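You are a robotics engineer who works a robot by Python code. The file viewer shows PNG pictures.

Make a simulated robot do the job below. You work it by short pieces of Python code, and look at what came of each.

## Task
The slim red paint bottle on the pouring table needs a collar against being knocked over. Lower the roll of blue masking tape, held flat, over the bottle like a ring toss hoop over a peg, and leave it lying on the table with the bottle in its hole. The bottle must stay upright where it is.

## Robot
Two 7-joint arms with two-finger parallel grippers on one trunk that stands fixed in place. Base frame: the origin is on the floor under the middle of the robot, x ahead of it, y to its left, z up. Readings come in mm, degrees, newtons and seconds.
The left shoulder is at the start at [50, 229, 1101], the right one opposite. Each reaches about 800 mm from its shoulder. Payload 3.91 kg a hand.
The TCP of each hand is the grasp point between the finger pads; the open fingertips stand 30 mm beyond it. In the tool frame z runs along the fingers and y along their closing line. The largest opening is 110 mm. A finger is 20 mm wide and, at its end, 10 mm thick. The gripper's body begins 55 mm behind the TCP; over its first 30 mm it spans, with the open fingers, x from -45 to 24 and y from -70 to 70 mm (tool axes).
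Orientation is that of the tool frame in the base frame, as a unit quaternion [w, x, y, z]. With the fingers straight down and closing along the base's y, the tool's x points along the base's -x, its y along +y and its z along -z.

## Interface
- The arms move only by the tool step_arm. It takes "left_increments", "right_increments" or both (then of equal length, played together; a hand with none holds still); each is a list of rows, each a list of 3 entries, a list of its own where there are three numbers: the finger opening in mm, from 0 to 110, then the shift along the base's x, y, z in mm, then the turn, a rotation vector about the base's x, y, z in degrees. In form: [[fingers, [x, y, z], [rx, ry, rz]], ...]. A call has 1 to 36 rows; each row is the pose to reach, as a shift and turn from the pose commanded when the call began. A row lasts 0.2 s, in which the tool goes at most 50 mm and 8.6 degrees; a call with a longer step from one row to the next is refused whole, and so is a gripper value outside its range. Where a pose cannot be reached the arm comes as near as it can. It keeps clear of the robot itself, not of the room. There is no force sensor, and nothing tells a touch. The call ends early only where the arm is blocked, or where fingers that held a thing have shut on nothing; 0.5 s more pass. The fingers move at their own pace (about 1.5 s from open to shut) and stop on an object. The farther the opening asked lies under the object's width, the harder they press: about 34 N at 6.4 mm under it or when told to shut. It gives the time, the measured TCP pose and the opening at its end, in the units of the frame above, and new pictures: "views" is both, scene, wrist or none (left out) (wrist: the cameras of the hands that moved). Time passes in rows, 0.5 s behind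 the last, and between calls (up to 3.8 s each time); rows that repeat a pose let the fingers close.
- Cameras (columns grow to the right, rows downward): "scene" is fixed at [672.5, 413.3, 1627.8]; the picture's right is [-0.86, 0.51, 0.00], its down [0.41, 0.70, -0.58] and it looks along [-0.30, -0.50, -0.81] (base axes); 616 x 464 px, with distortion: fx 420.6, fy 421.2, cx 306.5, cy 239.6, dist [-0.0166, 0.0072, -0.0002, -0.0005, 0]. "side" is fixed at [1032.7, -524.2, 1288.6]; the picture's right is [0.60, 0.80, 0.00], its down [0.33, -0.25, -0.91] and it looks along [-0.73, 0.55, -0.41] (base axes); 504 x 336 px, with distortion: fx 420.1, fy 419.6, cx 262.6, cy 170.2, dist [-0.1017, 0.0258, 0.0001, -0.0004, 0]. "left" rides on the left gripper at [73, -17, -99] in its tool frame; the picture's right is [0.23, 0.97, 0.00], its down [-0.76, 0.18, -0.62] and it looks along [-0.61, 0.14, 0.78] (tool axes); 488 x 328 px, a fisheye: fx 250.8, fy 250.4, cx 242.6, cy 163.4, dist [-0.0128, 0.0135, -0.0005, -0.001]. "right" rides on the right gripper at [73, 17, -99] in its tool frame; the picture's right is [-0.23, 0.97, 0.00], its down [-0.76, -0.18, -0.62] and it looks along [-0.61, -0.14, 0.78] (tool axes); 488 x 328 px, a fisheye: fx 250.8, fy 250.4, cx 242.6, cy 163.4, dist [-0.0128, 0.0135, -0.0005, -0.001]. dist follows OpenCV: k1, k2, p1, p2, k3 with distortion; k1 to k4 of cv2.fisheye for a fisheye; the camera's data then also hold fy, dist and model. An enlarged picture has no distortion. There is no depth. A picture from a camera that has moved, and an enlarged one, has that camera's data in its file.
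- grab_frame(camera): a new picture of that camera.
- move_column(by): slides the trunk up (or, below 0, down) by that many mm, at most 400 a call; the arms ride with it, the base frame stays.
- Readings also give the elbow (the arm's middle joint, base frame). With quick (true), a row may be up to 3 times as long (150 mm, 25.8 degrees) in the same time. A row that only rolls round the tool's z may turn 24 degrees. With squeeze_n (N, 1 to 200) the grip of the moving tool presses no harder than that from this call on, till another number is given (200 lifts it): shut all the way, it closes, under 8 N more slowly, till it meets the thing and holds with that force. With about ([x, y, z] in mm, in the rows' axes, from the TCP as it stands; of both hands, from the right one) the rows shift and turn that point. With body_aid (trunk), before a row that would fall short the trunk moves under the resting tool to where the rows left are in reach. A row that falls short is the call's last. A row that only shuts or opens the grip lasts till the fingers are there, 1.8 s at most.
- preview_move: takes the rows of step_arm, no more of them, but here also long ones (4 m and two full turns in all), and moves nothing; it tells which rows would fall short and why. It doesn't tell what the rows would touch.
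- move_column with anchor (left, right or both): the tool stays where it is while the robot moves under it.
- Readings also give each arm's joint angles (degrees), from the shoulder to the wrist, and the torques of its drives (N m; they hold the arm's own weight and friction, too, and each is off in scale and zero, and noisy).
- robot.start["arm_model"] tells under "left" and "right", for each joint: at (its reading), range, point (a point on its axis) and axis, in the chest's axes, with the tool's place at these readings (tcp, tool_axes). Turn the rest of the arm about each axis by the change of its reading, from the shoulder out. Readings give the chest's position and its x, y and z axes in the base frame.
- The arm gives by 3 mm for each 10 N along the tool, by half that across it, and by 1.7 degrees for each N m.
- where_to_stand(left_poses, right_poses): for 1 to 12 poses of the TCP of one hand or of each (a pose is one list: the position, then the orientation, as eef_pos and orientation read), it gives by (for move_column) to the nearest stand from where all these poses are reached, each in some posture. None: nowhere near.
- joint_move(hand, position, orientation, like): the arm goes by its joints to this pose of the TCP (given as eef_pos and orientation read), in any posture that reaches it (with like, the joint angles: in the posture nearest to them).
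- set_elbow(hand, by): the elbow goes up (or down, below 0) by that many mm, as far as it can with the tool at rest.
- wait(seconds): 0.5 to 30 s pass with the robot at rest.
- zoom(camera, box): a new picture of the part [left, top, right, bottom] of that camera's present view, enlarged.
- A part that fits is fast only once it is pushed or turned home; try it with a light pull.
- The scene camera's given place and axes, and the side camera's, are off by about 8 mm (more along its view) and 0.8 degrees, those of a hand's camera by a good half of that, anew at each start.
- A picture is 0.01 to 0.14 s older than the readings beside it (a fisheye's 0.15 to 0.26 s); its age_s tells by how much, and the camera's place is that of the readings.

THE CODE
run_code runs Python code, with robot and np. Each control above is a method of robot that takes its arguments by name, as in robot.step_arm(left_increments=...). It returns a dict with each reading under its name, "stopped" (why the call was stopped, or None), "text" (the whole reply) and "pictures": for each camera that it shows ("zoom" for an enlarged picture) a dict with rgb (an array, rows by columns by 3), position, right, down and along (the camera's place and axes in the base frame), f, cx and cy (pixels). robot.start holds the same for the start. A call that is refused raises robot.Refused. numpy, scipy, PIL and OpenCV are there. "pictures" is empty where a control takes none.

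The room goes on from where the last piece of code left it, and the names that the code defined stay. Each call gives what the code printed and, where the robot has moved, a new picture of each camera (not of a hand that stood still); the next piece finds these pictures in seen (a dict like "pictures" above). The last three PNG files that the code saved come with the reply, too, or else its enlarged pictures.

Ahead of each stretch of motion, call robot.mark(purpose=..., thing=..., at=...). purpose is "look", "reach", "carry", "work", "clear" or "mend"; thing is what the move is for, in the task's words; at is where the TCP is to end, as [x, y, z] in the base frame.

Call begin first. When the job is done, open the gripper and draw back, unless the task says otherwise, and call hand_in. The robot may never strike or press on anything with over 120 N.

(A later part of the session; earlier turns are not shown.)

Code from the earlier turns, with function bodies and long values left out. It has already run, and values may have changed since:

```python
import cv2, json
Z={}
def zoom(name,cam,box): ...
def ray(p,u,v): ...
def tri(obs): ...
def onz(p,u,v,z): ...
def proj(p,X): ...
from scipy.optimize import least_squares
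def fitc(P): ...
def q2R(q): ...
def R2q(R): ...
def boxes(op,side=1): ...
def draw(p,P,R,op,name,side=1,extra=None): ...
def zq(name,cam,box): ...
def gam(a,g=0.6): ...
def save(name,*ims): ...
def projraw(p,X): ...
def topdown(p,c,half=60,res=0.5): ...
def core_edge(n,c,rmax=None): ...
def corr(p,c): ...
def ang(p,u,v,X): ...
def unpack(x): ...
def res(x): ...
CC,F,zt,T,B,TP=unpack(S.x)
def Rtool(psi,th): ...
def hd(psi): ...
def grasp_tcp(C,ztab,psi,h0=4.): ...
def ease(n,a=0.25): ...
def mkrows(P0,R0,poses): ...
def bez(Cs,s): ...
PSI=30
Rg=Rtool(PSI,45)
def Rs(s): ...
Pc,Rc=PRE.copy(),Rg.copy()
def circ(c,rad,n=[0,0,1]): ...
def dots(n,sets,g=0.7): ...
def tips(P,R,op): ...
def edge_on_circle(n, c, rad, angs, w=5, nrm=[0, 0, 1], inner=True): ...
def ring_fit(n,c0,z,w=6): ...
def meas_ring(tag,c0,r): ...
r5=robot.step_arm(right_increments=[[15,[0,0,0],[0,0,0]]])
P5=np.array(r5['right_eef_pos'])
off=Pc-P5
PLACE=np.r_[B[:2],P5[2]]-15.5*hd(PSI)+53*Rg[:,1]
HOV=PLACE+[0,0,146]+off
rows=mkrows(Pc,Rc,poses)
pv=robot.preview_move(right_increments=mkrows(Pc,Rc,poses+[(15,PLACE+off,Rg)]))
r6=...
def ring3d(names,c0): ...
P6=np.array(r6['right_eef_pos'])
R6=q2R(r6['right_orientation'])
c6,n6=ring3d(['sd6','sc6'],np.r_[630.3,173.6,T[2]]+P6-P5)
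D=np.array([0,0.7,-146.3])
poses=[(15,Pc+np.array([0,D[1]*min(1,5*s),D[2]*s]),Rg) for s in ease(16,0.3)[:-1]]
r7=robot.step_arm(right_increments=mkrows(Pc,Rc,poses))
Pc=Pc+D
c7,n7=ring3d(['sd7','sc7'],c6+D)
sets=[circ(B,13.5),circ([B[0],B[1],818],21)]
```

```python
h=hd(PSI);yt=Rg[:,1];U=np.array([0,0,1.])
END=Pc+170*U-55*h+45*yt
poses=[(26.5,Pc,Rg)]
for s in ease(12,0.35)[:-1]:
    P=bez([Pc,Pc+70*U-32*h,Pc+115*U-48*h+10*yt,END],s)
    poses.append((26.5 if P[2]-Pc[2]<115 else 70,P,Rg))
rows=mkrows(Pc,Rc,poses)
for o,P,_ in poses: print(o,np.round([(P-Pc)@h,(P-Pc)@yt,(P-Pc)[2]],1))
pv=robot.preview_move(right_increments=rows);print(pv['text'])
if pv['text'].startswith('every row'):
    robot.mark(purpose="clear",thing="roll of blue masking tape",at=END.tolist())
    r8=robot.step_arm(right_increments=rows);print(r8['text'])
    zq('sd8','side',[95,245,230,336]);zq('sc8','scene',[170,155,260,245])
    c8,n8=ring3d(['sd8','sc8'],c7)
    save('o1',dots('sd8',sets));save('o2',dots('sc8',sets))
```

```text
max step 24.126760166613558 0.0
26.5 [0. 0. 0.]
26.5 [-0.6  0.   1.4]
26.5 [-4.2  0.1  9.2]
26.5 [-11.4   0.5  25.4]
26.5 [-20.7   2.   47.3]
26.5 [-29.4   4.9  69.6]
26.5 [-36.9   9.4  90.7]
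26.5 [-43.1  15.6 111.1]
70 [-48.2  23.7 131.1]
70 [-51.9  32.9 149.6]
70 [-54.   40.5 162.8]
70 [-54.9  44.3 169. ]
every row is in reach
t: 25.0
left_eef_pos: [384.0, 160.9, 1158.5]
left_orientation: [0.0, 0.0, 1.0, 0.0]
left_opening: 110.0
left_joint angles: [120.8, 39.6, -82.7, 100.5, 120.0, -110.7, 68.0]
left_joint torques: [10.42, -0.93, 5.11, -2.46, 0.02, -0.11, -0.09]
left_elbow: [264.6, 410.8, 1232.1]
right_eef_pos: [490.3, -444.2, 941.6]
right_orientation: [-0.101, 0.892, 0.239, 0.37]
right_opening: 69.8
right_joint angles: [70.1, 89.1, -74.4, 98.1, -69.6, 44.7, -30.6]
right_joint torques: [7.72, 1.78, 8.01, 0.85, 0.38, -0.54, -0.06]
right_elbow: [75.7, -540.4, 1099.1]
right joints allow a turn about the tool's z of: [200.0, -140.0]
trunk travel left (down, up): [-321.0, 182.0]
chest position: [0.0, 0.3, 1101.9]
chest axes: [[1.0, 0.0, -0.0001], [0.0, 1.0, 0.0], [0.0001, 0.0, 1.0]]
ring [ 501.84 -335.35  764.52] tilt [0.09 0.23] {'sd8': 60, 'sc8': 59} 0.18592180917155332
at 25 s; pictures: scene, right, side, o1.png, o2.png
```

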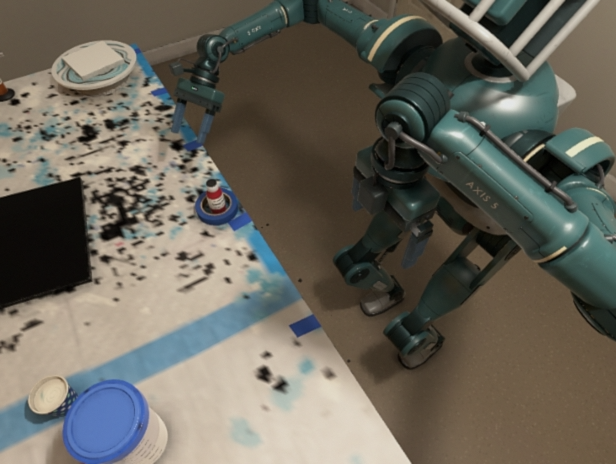

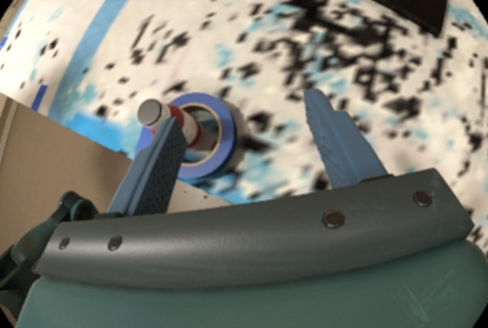

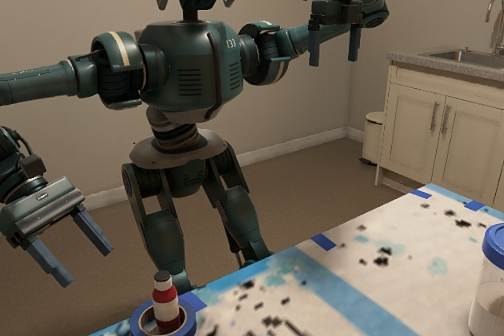

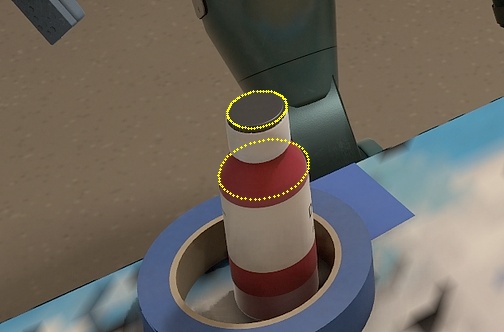

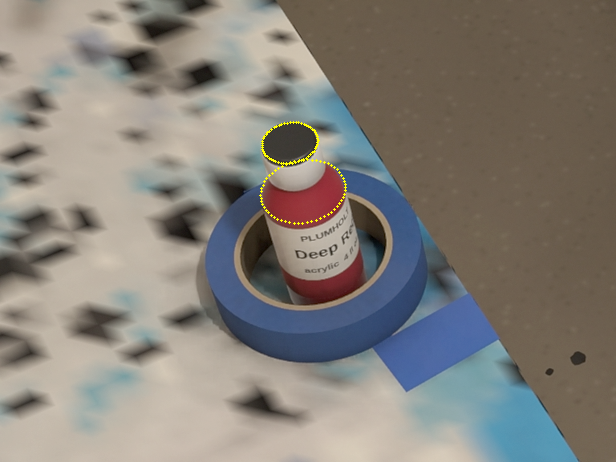

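Request:
hand_in()

```text
Handed in.
```

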